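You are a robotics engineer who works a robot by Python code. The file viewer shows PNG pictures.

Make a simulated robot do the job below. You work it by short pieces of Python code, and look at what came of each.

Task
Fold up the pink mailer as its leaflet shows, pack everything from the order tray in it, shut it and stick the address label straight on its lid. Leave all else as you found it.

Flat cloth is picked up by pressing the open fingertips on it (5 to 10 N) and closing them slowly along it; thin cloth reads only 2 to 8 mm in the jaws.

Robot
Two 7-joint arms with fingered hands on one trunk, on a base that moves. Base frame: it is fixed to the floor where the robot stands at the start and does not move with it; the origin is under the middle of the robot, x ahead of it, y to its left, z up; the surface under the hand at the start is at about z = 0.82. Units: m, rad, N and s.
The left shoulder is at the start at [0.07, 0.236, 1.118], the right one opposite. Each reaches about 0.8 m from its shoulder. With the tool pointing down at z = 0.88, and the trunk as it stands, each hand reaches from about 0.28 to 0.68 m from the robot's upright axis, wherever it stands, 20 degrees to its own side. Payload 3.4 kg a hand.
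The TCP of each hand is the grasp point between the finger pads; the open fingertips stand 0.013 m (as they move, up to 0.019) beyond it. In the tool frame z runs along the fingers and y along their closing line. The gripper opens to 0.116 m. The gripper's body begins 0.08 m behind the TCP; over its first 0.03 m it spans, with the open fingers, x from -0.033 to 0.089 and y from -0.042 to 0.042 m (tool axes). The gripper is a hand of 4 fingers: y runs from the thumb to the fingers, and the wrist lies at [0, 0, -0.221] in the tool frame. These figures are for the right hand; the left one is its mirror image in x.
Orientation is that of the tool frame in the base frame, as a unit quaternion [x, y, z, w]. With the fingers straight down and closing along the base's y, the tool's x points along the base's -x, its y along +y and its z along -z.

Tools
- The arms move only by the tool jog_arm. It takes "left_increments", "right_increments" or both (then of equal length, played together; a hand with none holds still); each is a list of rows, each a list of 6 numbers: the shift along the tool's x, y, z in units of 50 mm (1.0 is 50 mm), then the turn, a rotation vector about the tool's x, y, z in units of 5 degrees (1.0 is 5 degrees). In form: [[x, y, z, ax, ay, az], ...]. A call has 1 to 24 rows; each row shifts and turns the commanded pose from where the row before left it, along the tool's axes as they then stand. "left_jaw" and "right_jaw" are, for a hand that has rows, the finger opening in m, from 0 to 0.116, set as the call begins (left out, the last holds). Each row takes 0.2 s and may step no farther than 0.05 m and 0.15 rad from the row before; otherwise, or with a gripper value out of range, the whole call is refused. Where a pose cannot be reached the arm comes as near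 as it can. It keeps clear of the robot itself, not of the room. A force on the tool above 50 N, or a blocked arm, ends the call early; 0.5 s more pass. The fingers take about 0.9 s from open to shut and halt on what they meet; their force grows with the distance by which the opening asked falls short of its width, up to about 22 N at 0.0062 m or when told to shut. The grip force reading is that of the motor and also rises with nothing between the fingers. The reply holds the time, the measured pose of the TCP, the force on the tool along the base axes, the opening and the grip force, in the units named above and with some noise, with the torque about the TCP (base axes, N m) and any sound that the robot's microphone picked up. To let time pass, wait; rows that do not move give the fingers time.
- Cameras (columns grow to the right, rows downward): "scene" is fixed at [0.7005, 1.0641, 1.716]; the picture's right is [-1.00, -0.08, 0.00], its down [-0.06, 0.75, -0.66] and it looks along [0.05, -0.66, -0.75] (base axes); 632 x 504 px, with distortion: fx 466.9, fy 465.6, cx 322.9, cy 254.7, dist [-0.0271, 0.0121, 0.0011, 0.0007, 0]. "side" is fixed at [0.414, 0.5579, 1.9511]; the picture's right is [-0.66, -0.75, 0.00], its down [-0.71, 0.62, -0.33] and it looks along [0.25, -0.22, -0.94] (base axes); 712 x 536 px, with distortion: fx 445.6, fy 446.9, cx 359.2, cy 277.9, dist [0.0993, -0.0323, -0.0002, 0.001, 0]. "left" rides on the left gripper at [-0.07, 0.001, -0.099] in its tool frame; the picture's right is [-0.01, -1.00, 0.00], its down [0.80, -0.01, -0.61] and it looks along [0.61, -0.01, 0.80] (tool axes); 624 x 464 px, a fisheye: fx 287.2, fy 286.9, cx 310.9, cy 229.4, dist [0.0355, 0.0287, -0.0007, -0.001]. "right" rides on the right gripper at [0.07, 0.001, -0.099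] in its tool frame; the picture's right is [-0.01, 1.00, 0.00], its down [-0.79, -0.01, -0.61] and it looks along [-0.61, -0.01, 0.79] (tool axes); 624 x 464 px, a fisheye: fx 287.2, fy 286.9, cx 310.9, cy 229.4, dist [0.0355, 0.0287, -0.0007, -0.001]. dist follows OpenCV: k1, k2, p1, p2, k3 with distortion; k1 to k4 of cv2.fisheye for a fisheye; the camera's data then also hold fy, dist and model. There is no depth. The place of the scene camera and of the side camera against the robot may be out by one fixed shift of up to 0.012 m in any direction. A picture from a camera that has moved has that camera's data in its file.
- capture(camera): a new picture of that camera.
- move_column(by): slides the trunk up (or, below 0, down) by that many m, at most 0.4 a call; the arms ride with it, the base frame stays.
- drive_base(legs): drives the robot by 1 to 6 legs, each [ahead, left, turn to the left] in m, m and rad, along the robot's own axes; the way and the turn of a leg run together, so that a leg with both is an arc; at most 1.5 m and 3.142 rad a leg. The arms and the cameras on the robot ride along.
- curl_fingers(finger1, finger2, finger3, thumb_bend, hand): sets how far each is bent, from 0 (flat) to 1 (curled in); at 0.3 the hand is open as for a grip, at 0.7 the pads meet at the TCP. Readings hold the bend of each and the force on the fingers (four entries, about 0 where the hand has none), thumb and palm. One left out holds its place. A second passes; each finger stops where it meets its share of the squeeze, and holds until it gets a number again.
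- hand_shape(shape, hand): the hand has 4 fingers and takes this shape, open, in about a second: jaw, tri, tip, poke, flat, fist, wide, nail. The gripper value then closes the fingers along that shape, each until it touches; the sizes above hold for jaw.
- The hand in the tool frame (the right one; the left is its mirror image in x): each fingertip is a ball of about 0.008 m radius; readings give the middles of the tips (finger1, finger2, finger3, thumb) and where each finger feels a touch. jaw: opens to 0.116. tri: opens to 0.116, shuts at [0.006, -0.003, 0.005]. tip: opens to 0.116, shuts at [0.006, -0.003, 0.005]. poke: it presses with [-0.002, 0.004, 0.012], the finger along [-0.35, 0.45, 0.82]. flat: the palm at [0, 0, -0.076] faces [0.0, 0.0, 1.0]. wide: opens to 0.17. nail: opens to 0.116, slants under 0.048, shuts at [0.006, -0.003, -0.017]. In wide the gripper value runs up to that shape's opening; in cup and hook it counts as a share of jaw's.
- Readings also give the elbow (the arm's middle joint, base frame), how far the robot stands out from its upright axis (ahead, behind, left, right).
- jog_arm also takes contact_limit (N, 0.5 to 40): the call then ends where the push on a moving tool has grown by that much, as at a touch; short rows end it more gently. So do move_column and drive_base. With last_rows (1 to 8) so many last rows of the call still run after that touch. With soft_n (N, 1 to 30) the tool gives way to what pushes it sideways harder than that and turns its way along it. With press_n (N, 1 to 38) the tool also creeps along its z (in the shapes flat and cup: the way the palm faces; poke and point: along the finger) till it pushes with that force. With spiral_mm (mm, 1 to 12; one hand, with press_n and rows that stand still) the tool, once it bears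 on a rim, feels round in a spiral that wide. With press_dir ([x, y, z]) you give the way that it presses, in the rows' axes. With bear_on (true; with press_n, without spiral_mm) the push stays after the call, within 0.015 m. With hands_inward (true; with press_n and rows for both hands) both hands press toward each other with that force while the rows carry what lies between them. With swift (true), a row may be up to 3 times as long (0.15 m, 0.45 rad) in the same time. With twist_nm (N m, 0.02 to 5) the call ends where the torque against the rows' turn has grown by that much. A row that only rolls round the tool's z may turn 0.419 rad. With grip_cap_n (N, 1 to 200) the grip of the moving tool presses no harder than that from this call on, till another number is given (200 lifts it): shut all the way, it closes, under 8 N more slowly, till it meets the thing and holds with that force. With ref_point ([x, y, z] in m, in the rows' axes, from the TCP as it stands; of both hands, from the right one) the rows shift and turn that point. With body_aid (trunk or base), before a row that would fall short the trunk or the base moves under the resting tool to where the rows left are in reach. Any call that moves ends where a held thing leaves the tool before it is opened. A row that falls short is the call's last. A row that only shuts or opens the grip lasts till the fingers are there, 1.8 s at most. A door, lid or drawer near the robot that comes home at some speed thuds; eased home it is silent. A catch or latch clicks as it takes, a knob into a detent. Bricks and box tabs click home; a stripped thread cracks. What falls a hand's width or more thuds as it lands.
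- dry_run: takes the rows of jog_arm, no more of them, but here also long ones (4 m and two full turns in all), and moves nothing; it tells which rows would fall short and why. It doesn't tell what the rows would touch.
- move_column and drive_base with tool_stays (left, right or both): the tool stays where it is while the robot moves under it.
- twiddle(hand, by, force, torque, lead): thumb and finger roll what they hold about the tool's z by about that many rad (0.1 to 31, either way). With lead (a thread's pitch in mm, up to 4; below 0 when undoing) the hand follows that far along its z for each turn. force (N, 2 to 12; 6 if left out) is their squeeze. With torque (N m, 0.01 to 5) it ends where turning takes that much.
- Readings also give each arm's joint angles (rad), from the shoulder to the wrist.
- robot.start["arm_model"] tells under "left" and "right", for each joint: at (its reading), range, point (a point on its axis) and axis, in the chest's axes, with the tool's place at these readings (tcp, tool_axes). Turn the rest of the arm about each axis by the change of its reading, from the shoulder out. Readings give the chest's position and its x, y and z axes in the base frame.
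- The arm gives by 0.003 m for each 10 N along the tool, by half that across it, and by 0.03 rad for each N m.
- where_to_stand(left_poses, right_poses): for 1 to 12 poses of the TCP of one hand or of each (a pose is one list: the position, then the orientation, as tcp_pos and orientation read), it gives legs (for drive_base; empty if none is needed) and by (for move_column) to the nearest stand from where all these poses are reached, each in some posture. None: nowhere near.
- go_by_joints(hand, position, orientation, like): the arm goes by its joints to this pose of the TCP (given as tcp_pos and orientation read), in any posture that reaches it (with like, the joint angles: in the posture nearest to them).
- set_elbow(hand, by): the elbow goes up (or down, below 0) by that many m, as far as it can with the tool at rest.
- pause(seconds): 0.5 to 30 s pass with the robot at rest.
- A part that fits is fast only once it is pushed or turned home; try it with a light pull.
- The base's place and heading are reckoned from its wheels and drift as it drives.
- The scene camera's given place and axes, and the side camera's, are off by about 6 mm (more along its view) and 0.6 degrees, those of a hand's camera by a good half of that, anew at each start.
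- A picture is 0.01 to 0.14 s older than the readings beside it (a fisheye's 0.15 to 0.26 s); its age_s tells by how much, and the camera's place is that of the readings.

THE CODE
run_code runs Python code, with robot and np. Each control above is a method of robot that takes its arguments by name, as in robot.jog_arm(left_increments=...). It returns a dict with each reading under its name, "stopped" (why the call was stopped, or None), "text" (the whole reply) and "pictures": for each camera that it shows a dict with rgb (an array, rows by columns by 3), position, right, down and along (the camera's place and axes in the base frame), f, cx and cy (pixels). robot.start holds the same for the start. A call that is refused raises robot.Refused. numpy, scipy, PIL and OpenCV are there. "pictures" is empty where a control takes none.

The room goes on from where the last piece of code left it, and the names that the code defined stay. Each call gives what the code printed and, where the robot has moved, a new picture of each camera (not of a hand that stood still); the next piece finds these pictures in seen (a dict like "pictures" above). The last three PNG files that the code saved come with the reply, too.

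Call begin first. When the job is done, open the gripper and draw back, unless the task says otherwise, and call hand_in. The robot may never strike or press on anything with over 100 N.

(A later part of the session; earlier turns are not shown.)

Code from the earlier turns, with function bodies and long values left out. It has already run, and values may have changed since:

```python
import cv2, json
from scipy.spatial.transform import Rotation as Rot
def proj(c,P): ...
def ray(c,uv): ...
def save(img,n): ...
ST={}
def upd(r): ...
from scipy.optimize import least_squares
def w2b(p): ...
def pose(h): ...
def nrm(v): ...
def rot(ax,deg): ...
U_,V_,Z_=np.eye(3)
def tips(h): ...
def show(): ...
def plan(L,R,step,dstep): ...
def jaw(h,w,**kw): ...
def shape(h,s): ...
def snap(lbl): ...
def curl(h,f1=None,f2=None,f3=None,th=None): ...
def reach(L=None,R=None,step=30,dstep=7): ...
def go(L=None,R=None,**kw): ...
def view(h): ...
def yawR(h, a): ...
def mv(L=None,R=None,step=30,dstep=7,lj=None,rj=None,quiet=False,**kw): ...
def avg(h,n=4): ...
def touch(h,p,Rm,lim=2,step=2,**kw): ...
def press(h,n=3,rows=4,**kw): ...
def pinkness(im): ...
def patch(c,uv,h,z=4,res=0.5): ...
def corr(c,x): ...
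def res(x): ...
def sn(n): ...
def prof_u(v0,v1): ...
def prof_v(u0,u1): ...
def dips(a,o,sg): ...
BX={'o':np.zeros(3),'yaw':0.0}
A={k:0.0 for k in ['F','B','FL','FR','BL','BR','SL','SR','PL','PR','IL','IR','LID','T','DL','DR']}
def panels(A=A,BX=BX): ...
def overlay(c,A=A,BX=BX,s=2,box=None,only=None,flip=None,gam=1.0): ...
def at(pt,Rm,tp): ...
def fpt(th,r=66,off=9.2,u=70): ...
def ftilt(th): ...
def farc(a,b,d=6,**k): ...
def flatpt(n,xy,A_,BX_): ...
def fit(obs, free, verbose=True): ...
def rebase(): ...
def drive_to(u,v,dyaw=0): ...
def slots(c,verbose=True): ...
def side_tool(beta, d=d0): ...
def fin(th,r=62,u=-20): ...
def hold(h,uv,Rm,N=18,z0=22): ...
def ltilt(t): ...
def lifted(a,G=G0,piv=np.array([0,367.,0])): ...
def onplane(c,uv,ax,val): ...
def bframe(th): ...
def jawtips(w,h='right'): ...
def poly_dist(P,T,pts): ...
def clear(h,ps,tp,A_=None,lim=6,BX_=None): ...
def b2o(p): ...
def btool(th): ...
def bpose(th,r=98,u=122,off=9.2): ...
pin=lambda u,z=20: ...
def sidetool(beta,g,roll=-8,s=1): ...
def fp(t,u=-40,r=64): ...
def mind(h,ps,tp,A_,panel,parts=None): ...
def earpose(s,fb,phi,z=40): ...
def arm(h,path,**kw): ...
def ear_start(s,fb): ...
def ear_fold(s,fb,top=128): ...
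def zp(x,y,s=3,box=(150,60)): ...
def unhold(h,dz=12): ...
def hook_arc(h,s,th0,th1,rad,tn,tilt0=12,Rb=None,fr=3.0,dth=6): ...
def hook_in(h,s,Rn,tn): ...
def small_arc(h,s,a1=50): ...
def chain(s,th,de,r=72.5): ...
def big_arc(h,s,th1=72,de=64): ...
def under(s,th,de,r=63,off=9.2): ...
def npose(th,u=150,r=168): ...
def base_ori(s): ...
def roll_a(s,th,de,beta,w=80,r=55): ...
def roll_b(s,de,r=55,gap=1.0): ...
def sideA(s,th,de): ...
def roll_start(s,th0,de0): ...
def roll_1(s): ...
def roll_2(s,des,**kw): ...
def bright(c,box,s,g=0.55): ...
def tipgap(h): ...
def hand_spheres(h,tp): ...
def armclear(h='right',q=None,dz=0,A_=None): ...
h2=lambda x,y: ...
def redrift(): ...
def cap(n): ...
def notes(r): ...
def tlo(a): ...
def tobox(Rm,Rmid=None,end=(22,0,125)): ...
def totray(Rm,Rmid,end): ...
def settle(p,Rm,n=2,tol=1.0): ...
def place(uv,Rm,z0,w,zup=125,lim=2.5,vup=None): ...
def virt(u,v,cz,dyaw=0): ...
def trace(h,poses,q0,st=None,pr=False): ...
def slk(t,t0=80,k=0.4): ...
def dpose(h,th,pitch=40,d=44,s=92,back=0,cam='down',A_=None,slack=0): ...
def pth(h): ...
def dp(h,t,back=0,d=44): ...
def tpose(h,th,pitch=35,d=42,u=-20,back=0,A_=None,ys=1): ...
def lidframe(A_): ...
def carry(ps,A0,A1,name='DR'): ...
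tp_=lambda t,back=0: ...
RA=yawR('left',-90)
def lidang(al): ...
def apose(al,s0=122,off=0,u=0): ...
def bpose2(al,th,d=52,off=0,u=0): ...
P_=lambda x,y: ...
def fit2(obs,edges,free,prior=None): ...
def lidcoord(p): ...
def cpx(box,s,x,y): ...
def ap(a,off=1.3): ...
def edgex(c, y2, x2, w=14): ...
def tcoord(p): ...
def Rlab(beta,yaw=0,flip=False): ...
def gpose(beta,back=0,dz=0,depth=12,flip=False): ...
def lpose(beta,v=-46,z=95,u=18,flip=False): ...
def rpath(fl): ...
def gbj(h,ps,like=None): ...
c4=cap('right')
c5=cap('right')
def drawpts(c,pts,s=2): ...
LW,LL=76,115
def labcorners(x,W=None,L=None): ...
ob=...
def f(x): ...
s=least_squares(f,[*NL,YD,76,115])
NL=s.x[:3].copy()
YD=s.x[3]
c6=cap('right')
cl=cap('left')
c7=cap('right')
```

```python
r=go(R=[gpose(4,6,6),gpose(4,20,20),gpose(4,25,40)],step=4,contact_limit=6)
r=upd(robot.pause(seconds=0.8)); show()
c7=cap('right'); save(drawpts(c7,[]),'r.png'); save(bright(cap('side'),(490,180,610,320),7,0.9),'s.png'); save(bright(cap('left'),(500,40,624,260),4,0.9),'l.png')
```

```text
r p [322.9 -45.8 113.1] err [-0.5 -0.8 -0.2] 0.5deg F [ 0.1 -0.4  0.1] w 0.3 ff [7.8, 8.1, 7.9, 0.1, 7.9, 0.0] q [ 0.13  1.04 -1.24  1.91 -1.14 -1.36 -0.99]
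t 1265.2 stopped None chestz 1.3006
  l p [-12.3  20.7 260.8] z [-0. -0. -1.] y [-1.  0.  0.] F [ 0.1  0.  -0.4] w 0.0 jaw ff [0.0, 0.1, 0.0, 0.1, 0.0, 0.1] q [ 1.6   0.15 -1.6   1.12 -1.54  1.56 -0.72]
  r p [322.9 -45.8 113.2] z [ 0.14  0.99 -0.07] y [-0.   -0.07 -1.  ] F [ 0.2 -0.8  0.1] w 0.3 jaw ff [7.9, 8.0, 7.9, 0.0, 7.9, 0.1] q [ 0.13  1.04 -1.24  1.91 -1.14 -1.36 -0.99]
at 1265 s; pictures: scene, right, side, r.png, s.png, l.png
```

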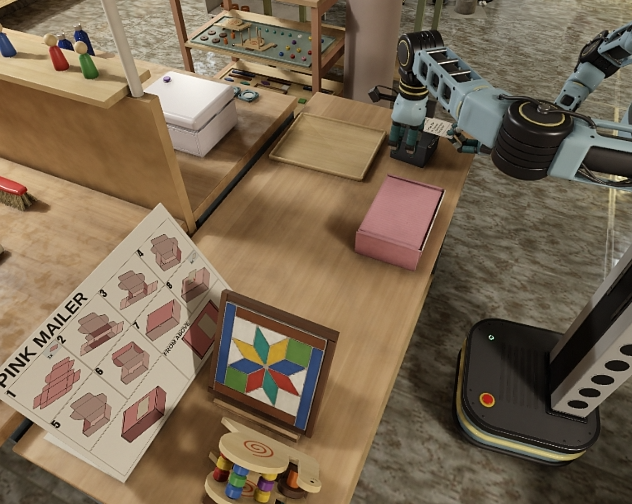

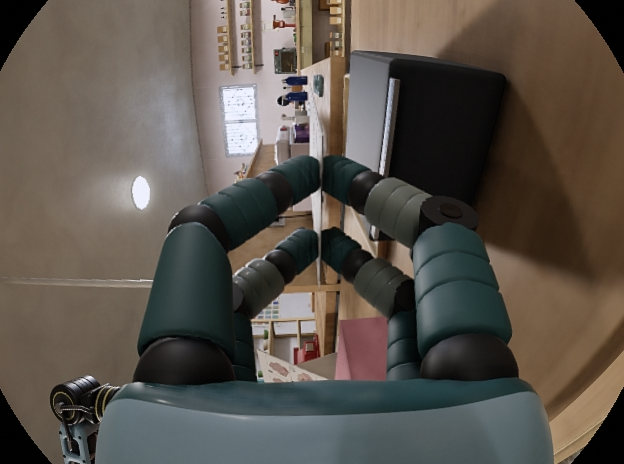

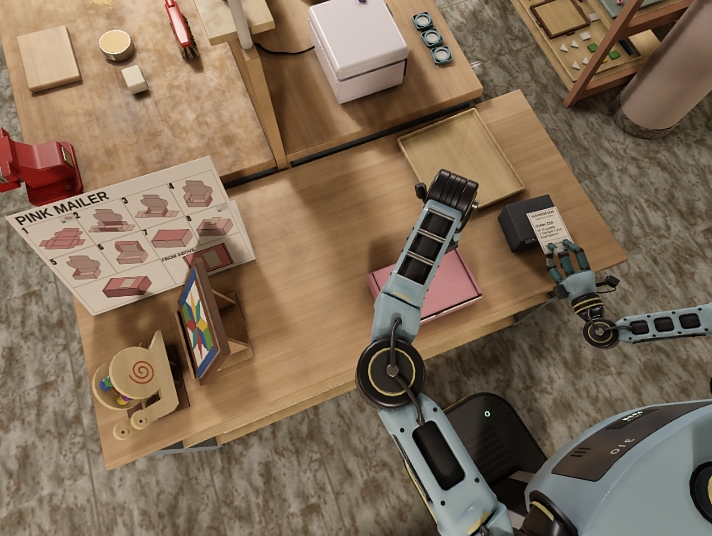

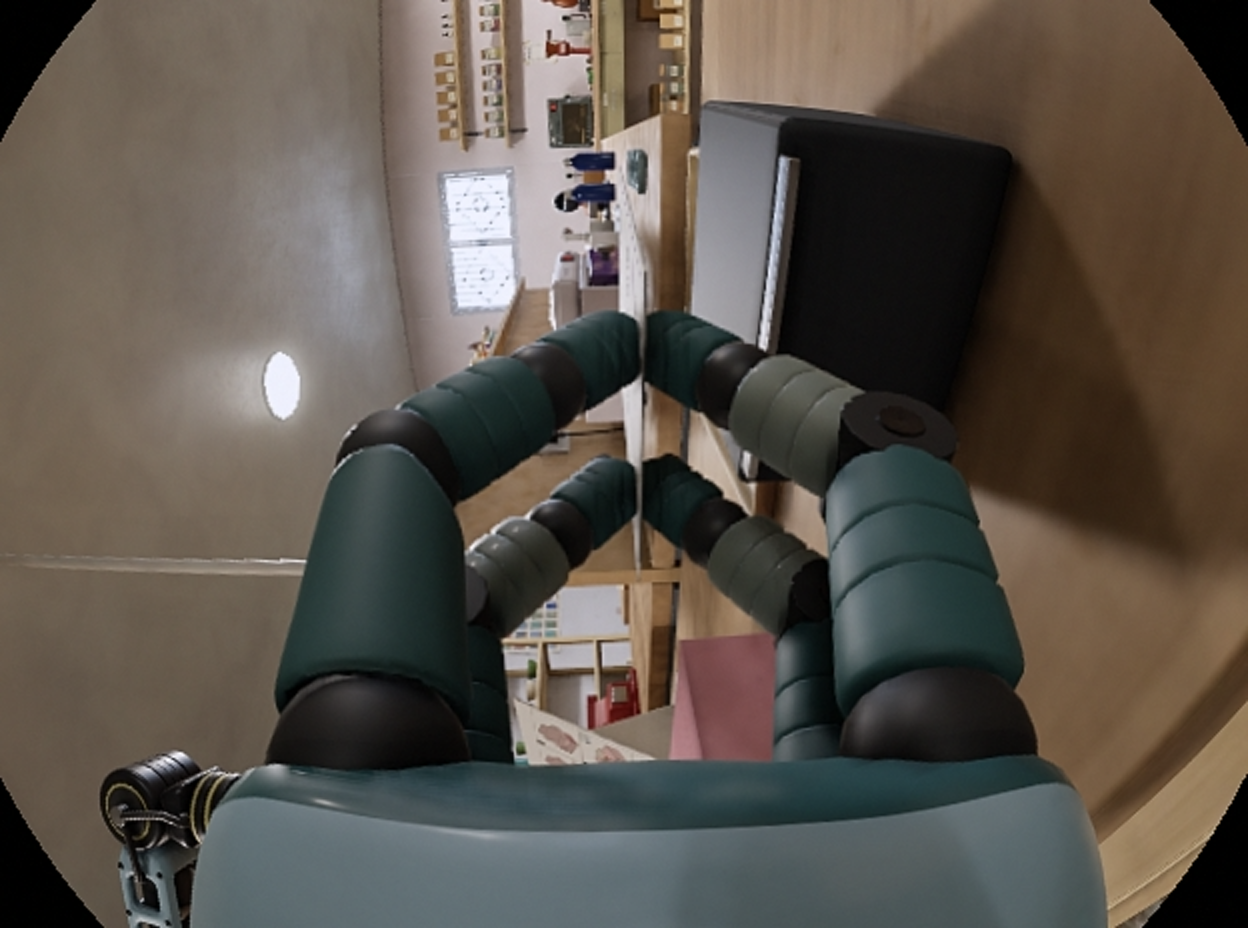

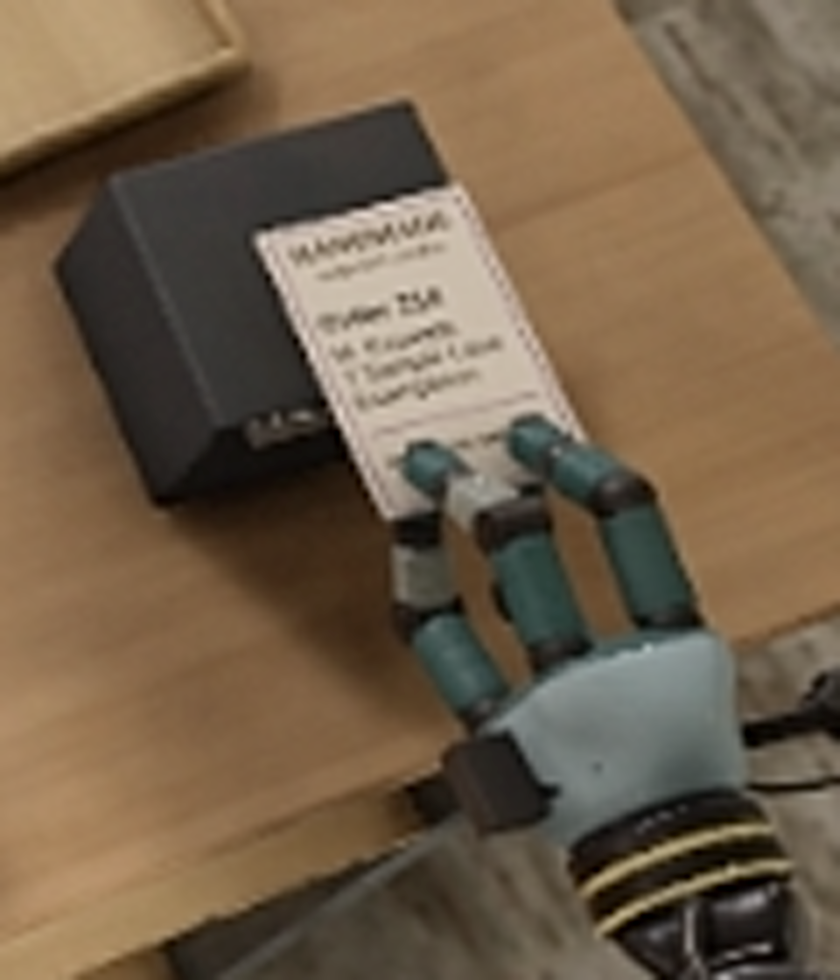

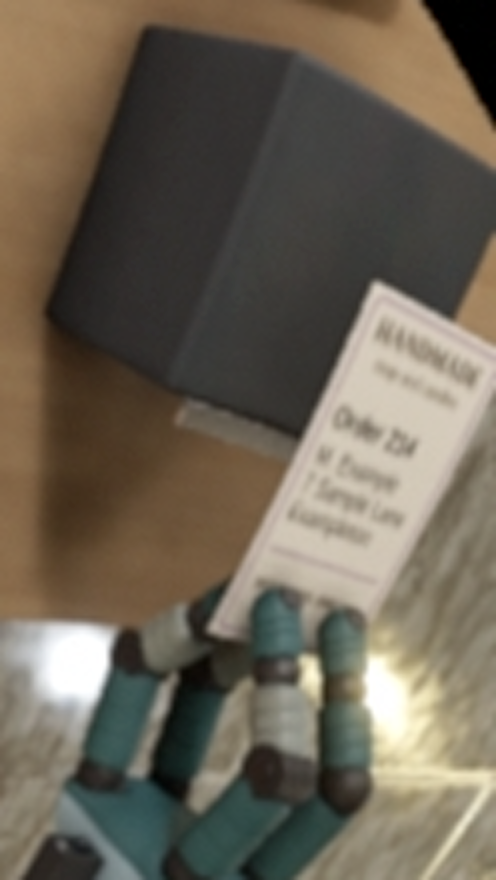

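```python
r=go(L=[(np.array([18,15,285.]),RA)],lj=116)
r=go(R=[gpose(8,25,85),lpose(15,v=-42,z=160,u=200),lpose(22,v=-40,z=150,u=18)],step=20,dstep=4)
r=upd(robot.pause(seconds=1.0)); show()
cl=cap('left'); cr=cap('right'); csd=cap('side'); PR0=pose('right')
save(overlay(cl,s=4,box=(170,20,470,260),only=['LID']),'l.png'); save(drawpts(cr,[]),'r.png')
```

```text
l p [ 18.7  15.2 285.6] err [0.7 0.2 0.6] 0.5deg F [ 0.3 -0.4  0.4] w 116.1 ff [0.1, 0.1, 0.0, 0.0, 0.1, 0.0] q [ 1.64  0.07 -1.57  1.08 -1.51  1.6  -0.68]
  r p [ 15.6 -47.1 150.9] err [-2.4 -2.4 -1. ] 0.4deg F [ 1.5 -0.  -0.2] w 0.3 ff [7.7, 7.9, 7.9, 0.1, 7.7, 0.1] q [ 0.39  0.23 -1.3   1.8  -0.74 -1.5  -1.71]
t 1271.8 stopped None chestz 1.2989
  l p [ 18.5  12.7 287.1] z [ 0.01  0.   -1.  ] y [-1.   -0.01 -0.01] F [ 0.3  0.5 -0.5] w 116.0 jaw ff [0.0, 0.0, 0.0, 0.0, 0.0, 0.0] q [ 1.64  0.07 -1.57  1.08 -1.51  1.6  -0.68]
  r p [ 14.8 -46.4 151.3] z [ 0.    0.93 -0.37] y [ 0.   -0.37 -0.93] F [-0.5  0.3 -0.2] w 0.3 jaw ff [7.7, 8.0, 7.9, 0.0, 7.7, 0.0] q [ 0.39  0.23 -1.3   1.8  -0.74 -1.5  -1.71]
at 1272 s; pictures: scene, right, left, side, l.png, r.png
```

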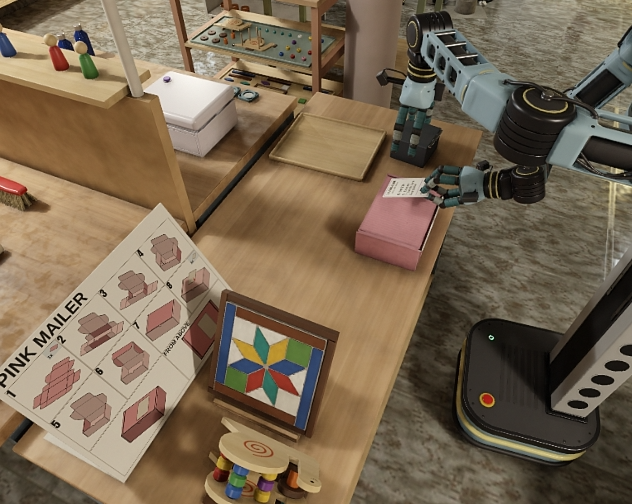

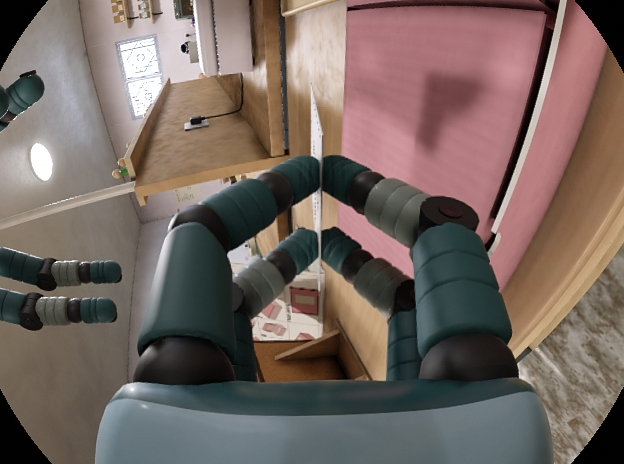

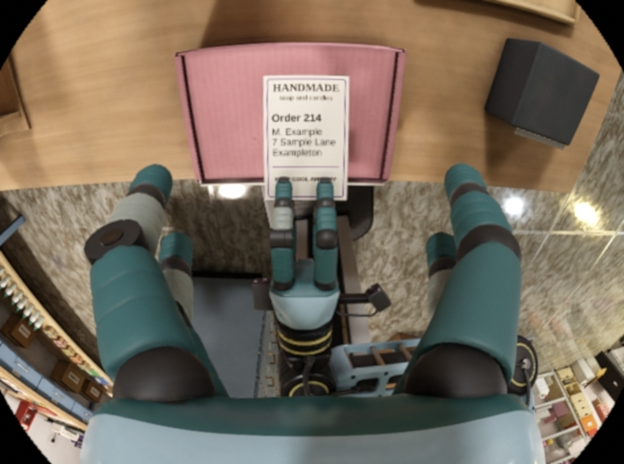

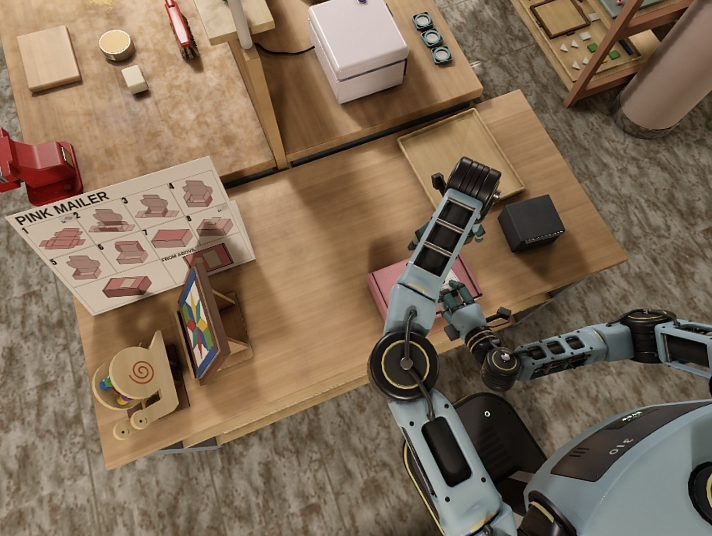

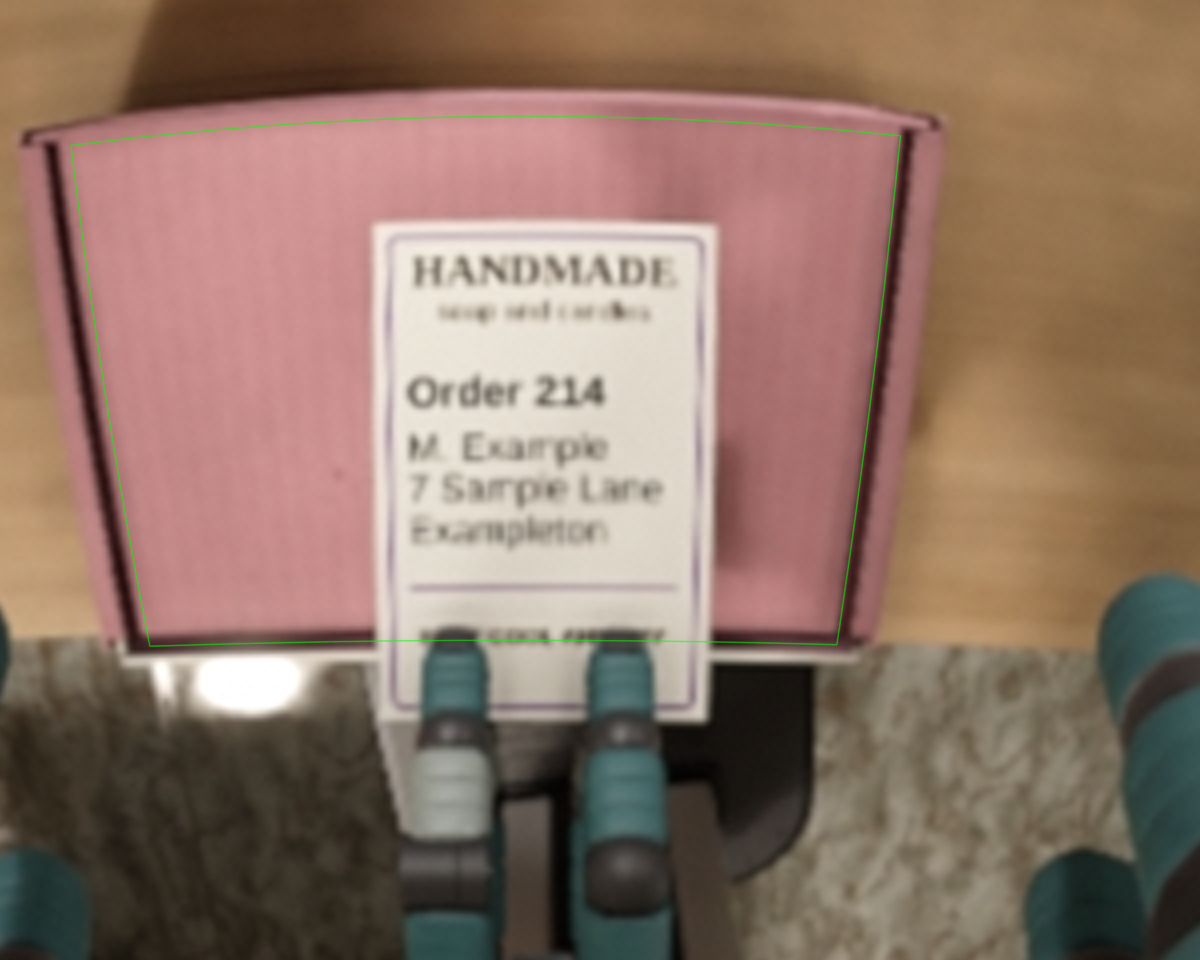

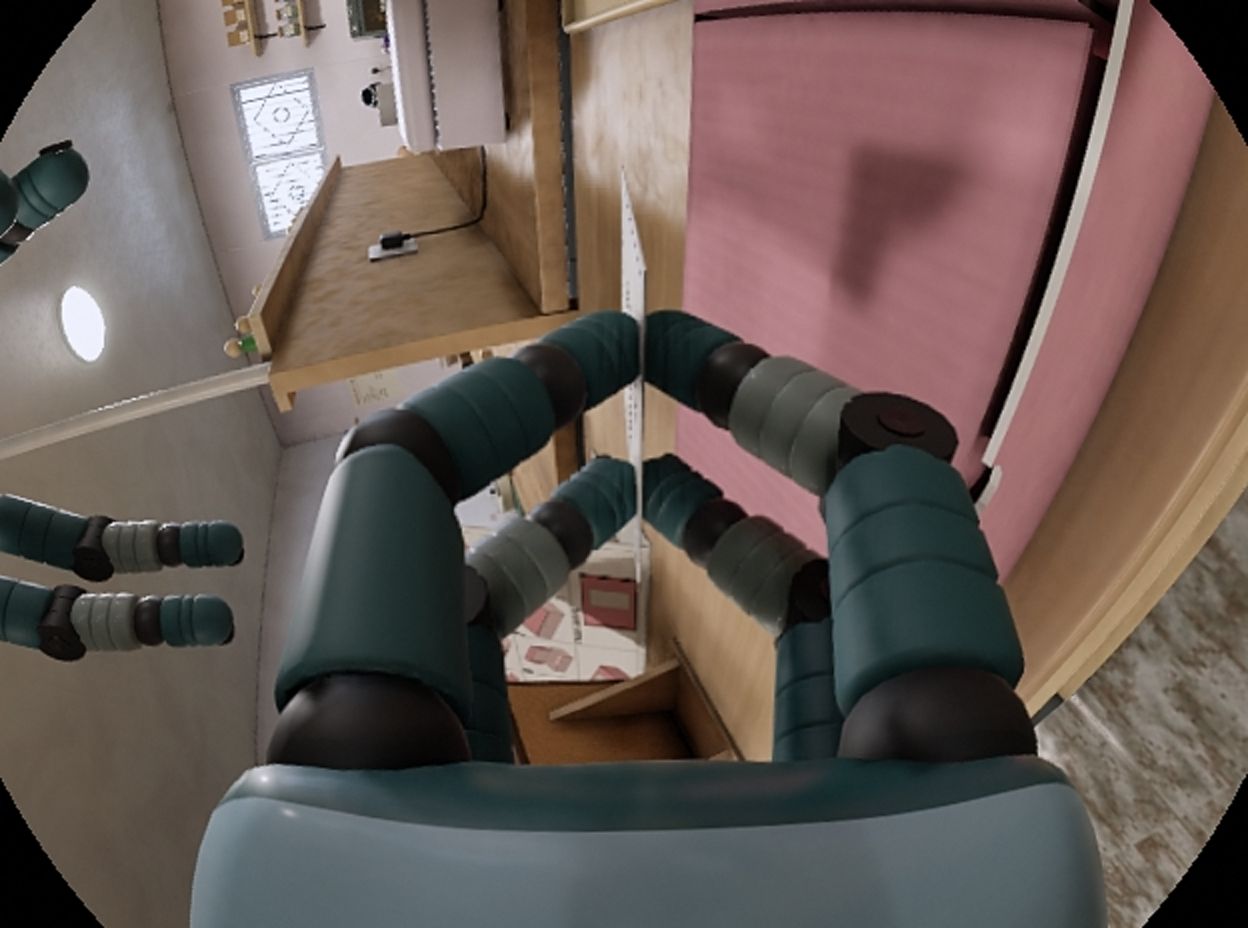

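```python
from scipy.ndimage import map_coordinates
def edge_pts(c,Pa,Pb,n=10,w=5,t0=0.1,t1=0.9,ch=None,sign=0,inside=None):
    # subpixel edge points near the projection of segment Pa-Pb (W mm)
    out=[]; im=c['rgb'].astype(float); g=im.mean(2) if ch is None else im[...,ch]
    for t in np.linspace(t0,t1,n):
        P=Pa+(Pb-Pa)*t; p=proj(c,w2b(P)); d=proj(c,w2b(P+(Pb-Pa)*0.01))-p; d/=np.linalg.norm(d); nn=np.array([-d[1],d[0]])
        if inside is not None and nn@(proj(c,w2b(inside))-p)>0: nn=-nn
        s=np.arange(-w,w+0.01,0.25); prof=np.mean([map_coordinates(g,(p+np.outer(s,nn)+k*d)[:,::-1].T,order=3) for k in(-1.5,0,1.5)],0)
        gr=np.gradient(prof); gr=np.abs(gr) if sign==0 else sign*gr; i=gr.argmax(); lo,hi=max(i-4,0),min(i+5,len(s)); ww=np.clip(gr[lo:hi]-gr[i]*0.5,0,None)
        out.append(p+nn*(ww@s[lo:hi])/ww.sum())
    return np.array(out)
def rect(x,W,L):
    Rm=rot(Z_,x[3])@rot(U_,x[4])@rot(V_,x[5] if len(x)>5 else 0)
    return [np.array(x[:3])+Rm@np.array(p) for p in((-W/2,-L/2,0),(W/2,-L/2,0),(W/2,L/2,0),(-W/2,L/2,0))]
def lineres(c,Pa,Pb,px):
    nn=np.cross(w2b(Pa)-c['position'],w2b(Pb)-c['position']); nn/=np.linalg.norm(nn)
    r_=np.array([ray(c,p)[0] for p in px]); return r_@nn/np.linalg.norm(r_,axis=1)*c['f']
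bo=(170,20)
lidpx=[cpx(bo,4,*p) for p in((140,634),(838,636),(900,131),(58,143))]
s=least_squares(lambda x:np.concatenate([proj(cl,w2b(P))-q for P,q in zip(rect([x[0],x[1],76.5,x[2],0],x[3],x[4]),lidpx)]),[0,0,0,212,150]); print('lid',s.x.round(1),s.fun.round(1)); xl=s.x
C=rect([xl[0],xl[1],76.5,xl[2],0],xl[3],xl[4]); ctr=np.mean(C,0)
E=[(0,1,edge_pts(cl,C[0],C[1],5,3,0.03,0.28,sign=-1,inside=ctr)),(0,1,edge_pts(cl,C[0],C[1],4,3,0.86,0.97,sign=-1,inside=ctr)),(1,2,edge_pts(cl,C[1],C[2],12,3,sign=-1,inside=ctr)),(3,0,edge_pts(cl,C[3],C[0],12,3,sign=-1,inside=ctr))]
def f(x):
    C=rect([x[0],x[1],76.5,x[2],0],x[3],xl[4]); return np.concatenate([lineres(cl,C[a],C[b],px) for a,b,px in E])
s=least_squares(f,xl[:4]); print('lid edges',s.x.round(2),np.abs(s.fun).max().round(2))
labpx=[cpx(bo,4,*p) for p in((377,718),(709,721),(718,225),(372,224))]
s=least_squares(lambda x:np.concatenate([proj(cl,w2b(P))-q for P,q in zip(rect(x,76.3,115.5),labpx)]),[18,5,135,0,-18]); print('label',s.x.round(1),s.fun.round(1)); xb=s.x
C=rect(xb,76.3,115.5); ctr=np.mean(C,0)
E2=[(1,2,edge_pts(cl,C[1],C[2],12,2.5,ch=1,sign=-1,inside=ctr)),(3,0,edge_pts(cl,C[3],C[0],12,2.5,0.05,0.75,ch=1,sign=-1,inside=ctr)),(2,3,edge_pts(cl,C[2],C[3],8,2.5,ch=1,sign=-1,inside=ctr)),(0,1,edge_pts(cl,C[0],C[1],3,2.5,0.4,0.6,ch=1,sign=-1,inside=ctr))]
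def f(x):
    C=rect(x,76.3,115.5); return np.concatenate([lineres(cl,C[a],C[b],px) for a,b,px in E2])
s=least_squares(f,xb); print('label edges',s.x.round(2),np.abs(s.fun).max().round(2))
for P in rect(s.x,76.3,115.5): print(P.round(1),(PR0[1].T@(P-PR0[0])).round(1))
print(PR0[0],Rot.from_matrix(PR0[1]@Rlab(22).T).as_rotvec(degrees=True))
```

```text
lid [ -1.4   1.7   0.  214.2 146.6] [-0.4  0.5 -0.1 -0.5  0.1  0.1  0.3 -0.1]
lid edges [ -1.52   2.22   0.06 214.22] 0.46
label [ 16.5  -1.4 133.7  -0.  -22.5] [ 0.5  0.8 -0.6  0.2 -0.9 -0.4  0.9 -0.6]
label edges [ 16.5   -1.61 134.34   0.12 -21.76] 0.69
[-21.5 -55.3 155.7] [-36.3  -0.9 -10.1]
[ 54.8 -55.2 155.7] [40.  -0.7 -9.6]
[ 54.5  52.1 112.9] [ 39.2  -0.8 105.9]
[-21.8  51.9 112.9] [-37.1  -1.  105.4]
[ 14.8369 -46.3764 151.3   ] [ 0.1989 -0.277  -0.1791]
at 1272 s; pictures: none, as the robot has not moved
```

```python
BX['o']=np.array([-1.5,1.8,0]); BX['yaw']=0.0; A['F']=86.5
FAR=np.array([16.5,59.2,76.8])
def farpose(beta,dz=0): return at(FAR+[0,0,dz],Rlab(beta),[1.6,-3,105.6])
for b in (22,24,26,28): print(b,farpose(b)[0].round(1),clear('right',farpose(b),jawtips(0),lim=10))
def lowpose(beta,zball,w=12,dv=0):
    # lower balls carry the label 100.6 mm from its far edge
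    h=zball-FAR[2]; R_=np.hypot(100.6,7.5); v=FAR[1]-np.sqrt(R_**2-h**2)
    return at(np.array([FAR[0]-1.6,v+dv,zball]),Rlab(beta),[0,w/2+8,5])
for b,z in((27,111),(32,104),(36,98),(40,93),(42,90),(45,88),(45,86)): print(b,z,lowpose(b,z)[0].round(1),clear('right',lowpose(b,z),jawtips(12),lim=10))
RP=rot(U_,20)@RA
def pinpose(dz=0,v=53,u=16.5): return at(np.array([u,v,88.3+dz]),RP,[19,0,5])
print(pinpose()[0],clear('left',pinpose(),jawtips(30,'left'),lim=10))
def handgap(pl,wl,pr_,wr):
    a=[(pl[0]+pl[1]@s[1],s[2],s[0]) for s in hand_spheres('left',jawtips(wl,'left'))]; b=[(pr_[0]+pr_[1]@s[1],s[2],s[0]) for s in hand_spheres('right',jawtips(wr))]
    return min((round(np.linalg.norm(x[0]-y[0])-x[1]-y[1],1),x[2],y[2]) for x in a for y in b)
print(handgap(pinpose(),30,farpose(26),0),handgap(pinpose(),30,lowpose(45,88),12))
print(reach(L=[pinpose(150),pinpose(30),pinpose(-5)]),reach(R=[farpose(26,20),farpose(26),lowpose(36,98),lowpose(45,88),lowpose(45,88,dv=-40)]))
```

```text
22 [ 14.9 -39.8 113.6] {'f1dist-F': 6, 'f1prox-F': 5, 'f2dist-F': 7, 'f2prox-F': 6, 'f1dist-LID': 9, 'f1prox-LID': 9, 'f2dist-LID': 9, 'f2prox-LID': 9, 'f1dist-T': 9, 'f1prox-T': 9, 'f2dist-T': 9, 'f2prox-T': 9}
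24 [ 14.9 -38.5 117. ] {'f1prox-F': 9}
26 [ 14.9 -37.  120.4] {}
28 [ 14.9 -35.4 123.7] {}
27 111 [ 14.9 -33.8 125.7] {}
32 104 [ 14.9 -34.8 118.5] {}
36 98 [ 14.9 -35.2 112.3] {}
40 93 [ 14.9 -35.2 106.9] {'f1dist-F': 10, 'f1tip-LID': 8, 'f1dist-LID': 9, 'f2tip-LID': 8, 'f2dist-LID': 9}
42 90 [ 14.9 -35.2 103.7] {'f1dist-F': 8, 'f2dist-F': 9, 'f1tip-LID': 5, 'f1dist-LID': 6, 'f2tip-LID': 5, 'f2dist-LID': 6, 'f1dist-T': 9, 'f2dist-T': 9}
45 88 [ 14.9 -34.7 101.4] {'f1dist-F': 7, 'f2dist-F': 9, 'f1tip-LID': 3, 'f1dist-LID': 5, 'f2tip-LID': 3, 'f2dist-LID': 5, 'f1dist-T': 8, 'f2dist-T': 8}
45 86 [ 14.9 -34.9  99.4] {'f1dist-F': 6, 'f1prox-F': 9, 'f2dist-F': 7, 'f1tip-LID': 1, 'f1dist-LID': 3, 'f2tip-LID': 1, 'f2dist-LID': 3, 'f1dist-T': 6, 'f2dist-T': 6}
[16.5    69.1441 99.4968] {'f2tip-LID': 4, 'f3tip-LID': 4}
(np.float64(30.0), 'block', 'thprox') (np.float64(23.4), 'block', 'thprox')
True True
at 1272 s; pictures: scene, side
```

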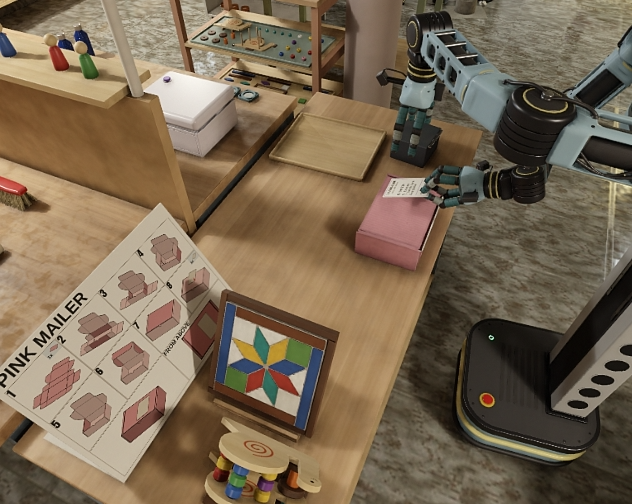

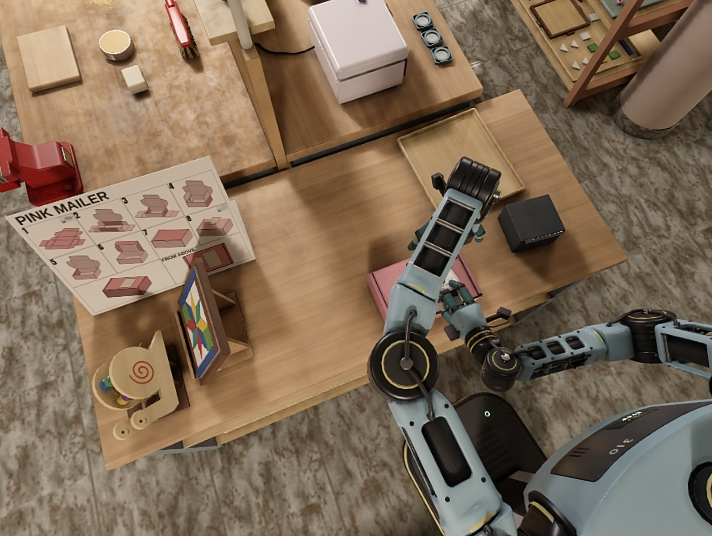

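```python
r=go(R=[farpose(24,20),farpose(24,7)],step=6,dstep=2)
r=go(L=[(np.array([16.5,75,220.]),RP),pinpose(45)],lj=30,step=20)
r=upd(robot.pause(seconds=1.0)); show()
cl=cap('left'); cr=cap('right')
def labW():
    p,Rm=pose('right'); return [p+Rm@np.array(q) for q in((-36.5,-0.5,-10),(39.8,-0.5,-10),(39.6,-3,105.6),(-36.7,-3,105.6))]
print(np.round(labW(),1))
tgt=[np.array([16.5+a,1.5+b,76.8]) for a,b in((-38,-57.7),(38,-57.7),(38,57.7),(-38,57.7))]
def ov2(c,pts,s=2,only=('LID',)):
    im=overlay(c,s=s,only=only)
    for p in pts:
        q=(proj(c,w2b(p))+0.5)*s-0.5; cv2.circle(im,tuple(int(round(x)) for x in q),3,(0,0,255),1,cv2.LINE_AA)
    return im
save(ov2(cl,labW()+tgt[2:]),'l.png'); save(ov2(cr,labW()+tgt[2:]),'r.png')
```

```text
r p [ 16.5 -37.6 124.1] err [1.6 0.9 0.1] 0.2deg F [ 0.2 -0.2  0.1] w 0.2 ff [7.3, 8.3, 8.3, 0.1, 7.4, 0.1] q [ 0.39  0.23 -1.28  1.72 -0.7  -1.44 -1.68]
  l p [ 17.5  69.6 143.7] err [ 1.   0.5 -0.8] 0.2deg F [ 0.5 -0.8 -0.4] w 29.8 ff [0.0, 0.0, 0.0, 0.0, 0.1, 0.0] q [ 1.43  0.07 -1.78  1.11 -1.91  1.11 -0.53]
t 1277.8 stopped None chestz 1.2989
  l p [ 17.9  69.8 143.9] z [ 0.    0.34 -0.94] y [-1.  0. -0.] F [-0.1  0.5  1. ] w 29.8 jaw ff [0.0, 0.1, 0.0, 0.0, 0.1, 0.1] q [ 1.43  0.07 -1.78  1.11 -1.91  1.11 -0.53]
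  r p [ 16.8 -37.5 123.6] z [-0.    0.91 -0.41] y [-0.   -0.41 -0.91] F [ 0.3 -0.1  0. ] w 0.2 jaw ff [7.4, 8.3, 8.3, 0.0, 7.4, 0.1] q [ 0.39  0.23 -1.28  1.72 -0.7  -1.43 -1.67]
[[-19.7 -46.5 128.2]
 [ 56.6 -46.4 128. ]
 [ 56.1  60.2  83.2]
 [-20.2  60.1  83.4]]
at 1278 s; pictures: scene, right, left, side, l.png, r.png
```

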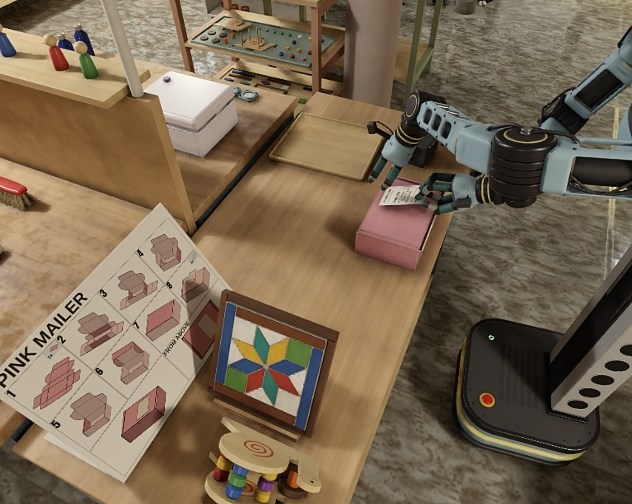

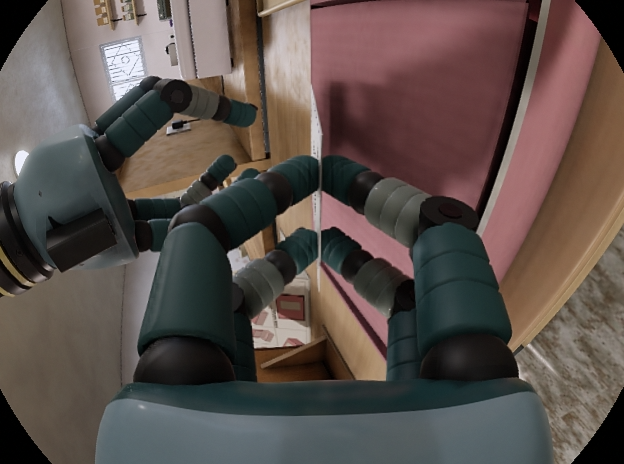

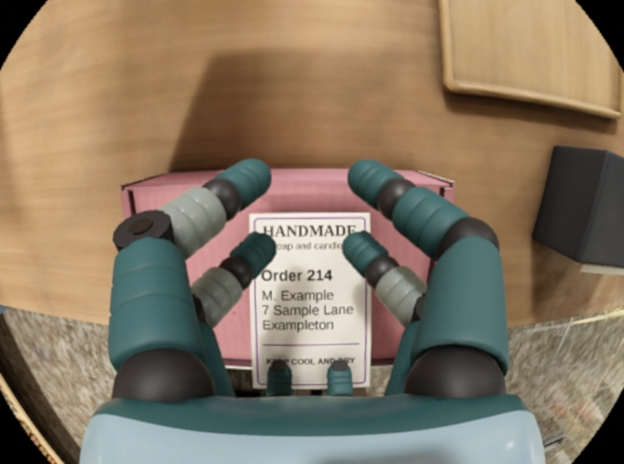

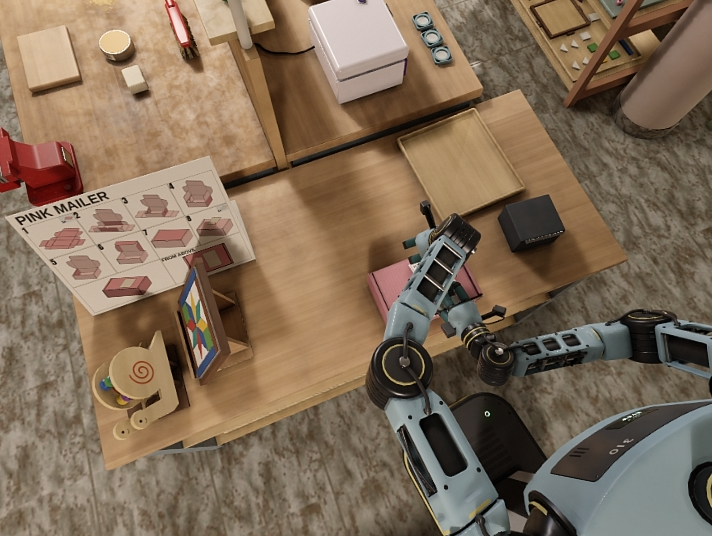

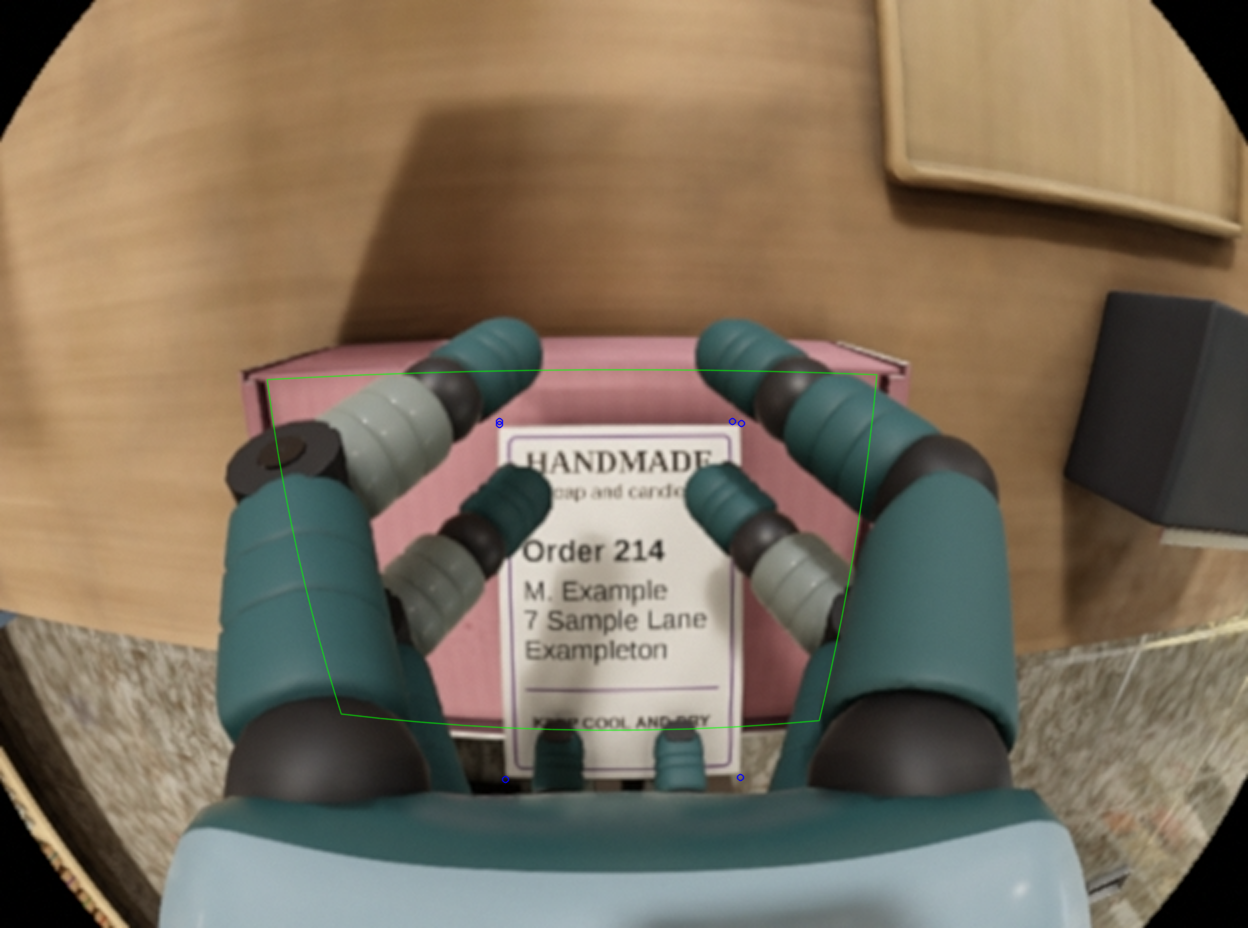

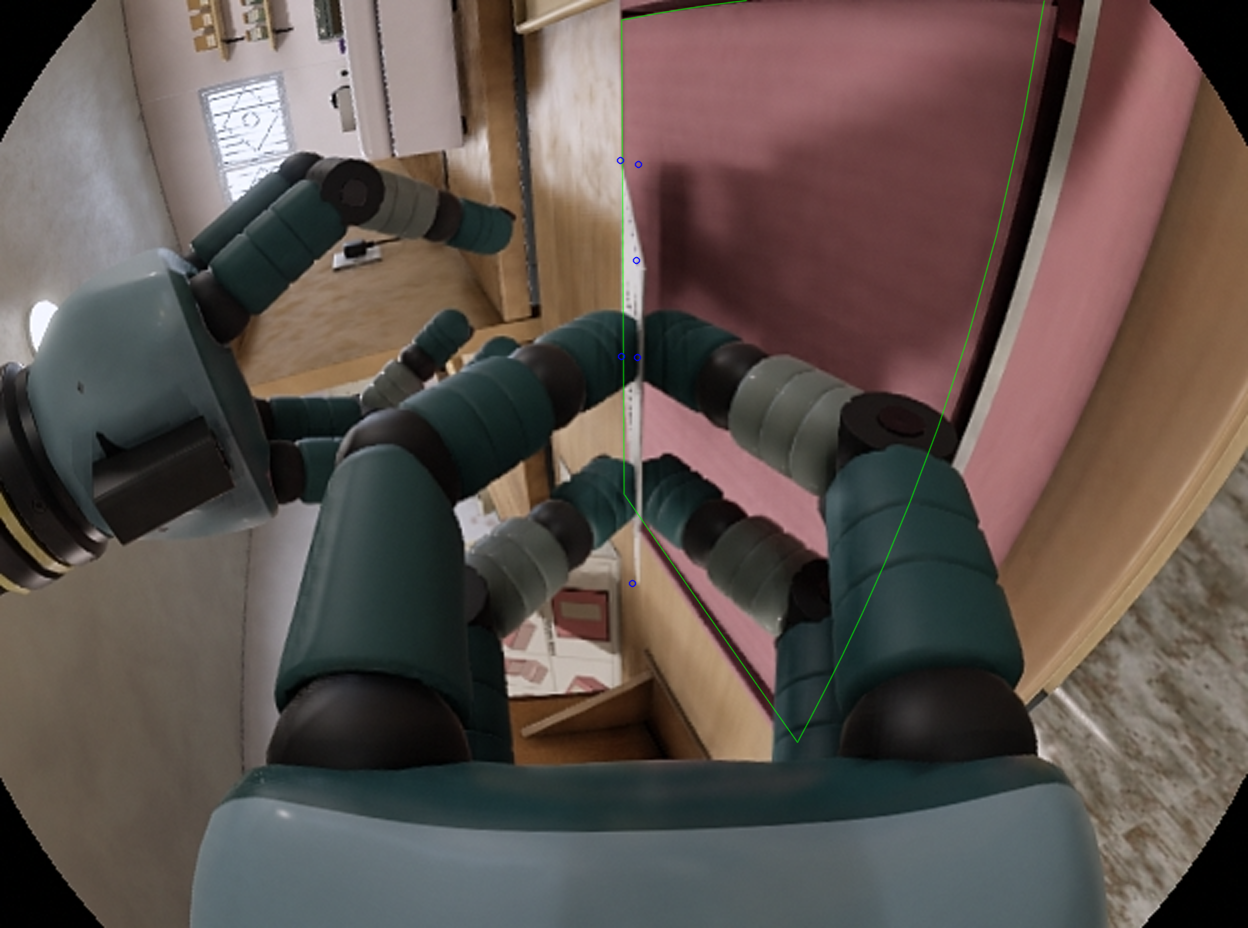

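```python
FAR=np.array([15.8,59.0,76.8])
r=go(R=[farpose(24,-2.5)],step=2,contact_limit=3)
r=go(L=[pinpose(9,v=52,u=16)],step=6)
r=upd(robot.pause(seconds=0.8)); show(); print(tips('left').round(1))
cl=cap('left'); cr=cap('right')
save(ov2(cl,labW()[:2]+tgt[2:]),'l.png'); save(ov2(cr,labW()+tgt[2:]),'r.png'); save(bright(cap('scene'),(340,140,480,280),7,0.9),'sc.png')
```

```text
r p [ 15.1 -38.6 115.6] err [0.9 0.1 1.1] 0.2deg F [0.2 0.6 0.6] w 0.2 ff [7.5, 8.4, 8.4, 0.0, 7.4, 0.0] q [ 0.38  0.22 -1.29  1.69 -0.72 -1.42 -1.65]
  l p [ 15.5  68.8 107.1] err [-0.5  0.6 -1.4] 0.2deg F [-0.6  0.2 -0.5] w 29.8 ff [0.0, 0.1, 0.1, 0.1, 0.0, 0.0] q [ 1.36  0.04 -1.82  1.04 -1.94  1.04 -0.53]
t 1281.7 stopped None chestz 1.2989
  l p [ 15.4  68.5 106.8] z [ 0.    0.34 -0.94] y [-1.  0. -0.] F [-0.4  0.2  0.7] w 29.8 jaw ff [0.1, 0.1, 0.0, 0.0, 0.0, 0.0] q [ 1.36  0.04 -1.82  1.04 -1.94  1.04 -0.53]
  r p [ 15.  -38.8 115.3] z [-0.    0.91 -0.41] y [-0.   -0.41 -0.91] F [-0.1  0.1 -0.2] w 0.3 jaw ff [7.4, 8.3, 8.2, 0.1, 7.6, 0.2] q [ 0.38  0.22 -1.29  1.69 -0.72 -1.42 -1.65]
[[ -7.8  88.2 109.7]
 [ -6.6  52.8  94.9]
 [ 37.2  52.2  95.7]
 [ 38.7  86.8 108.9]]
at 1282 s; pictures: scene, right, left, side, l.png, r.png, sc.png
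```

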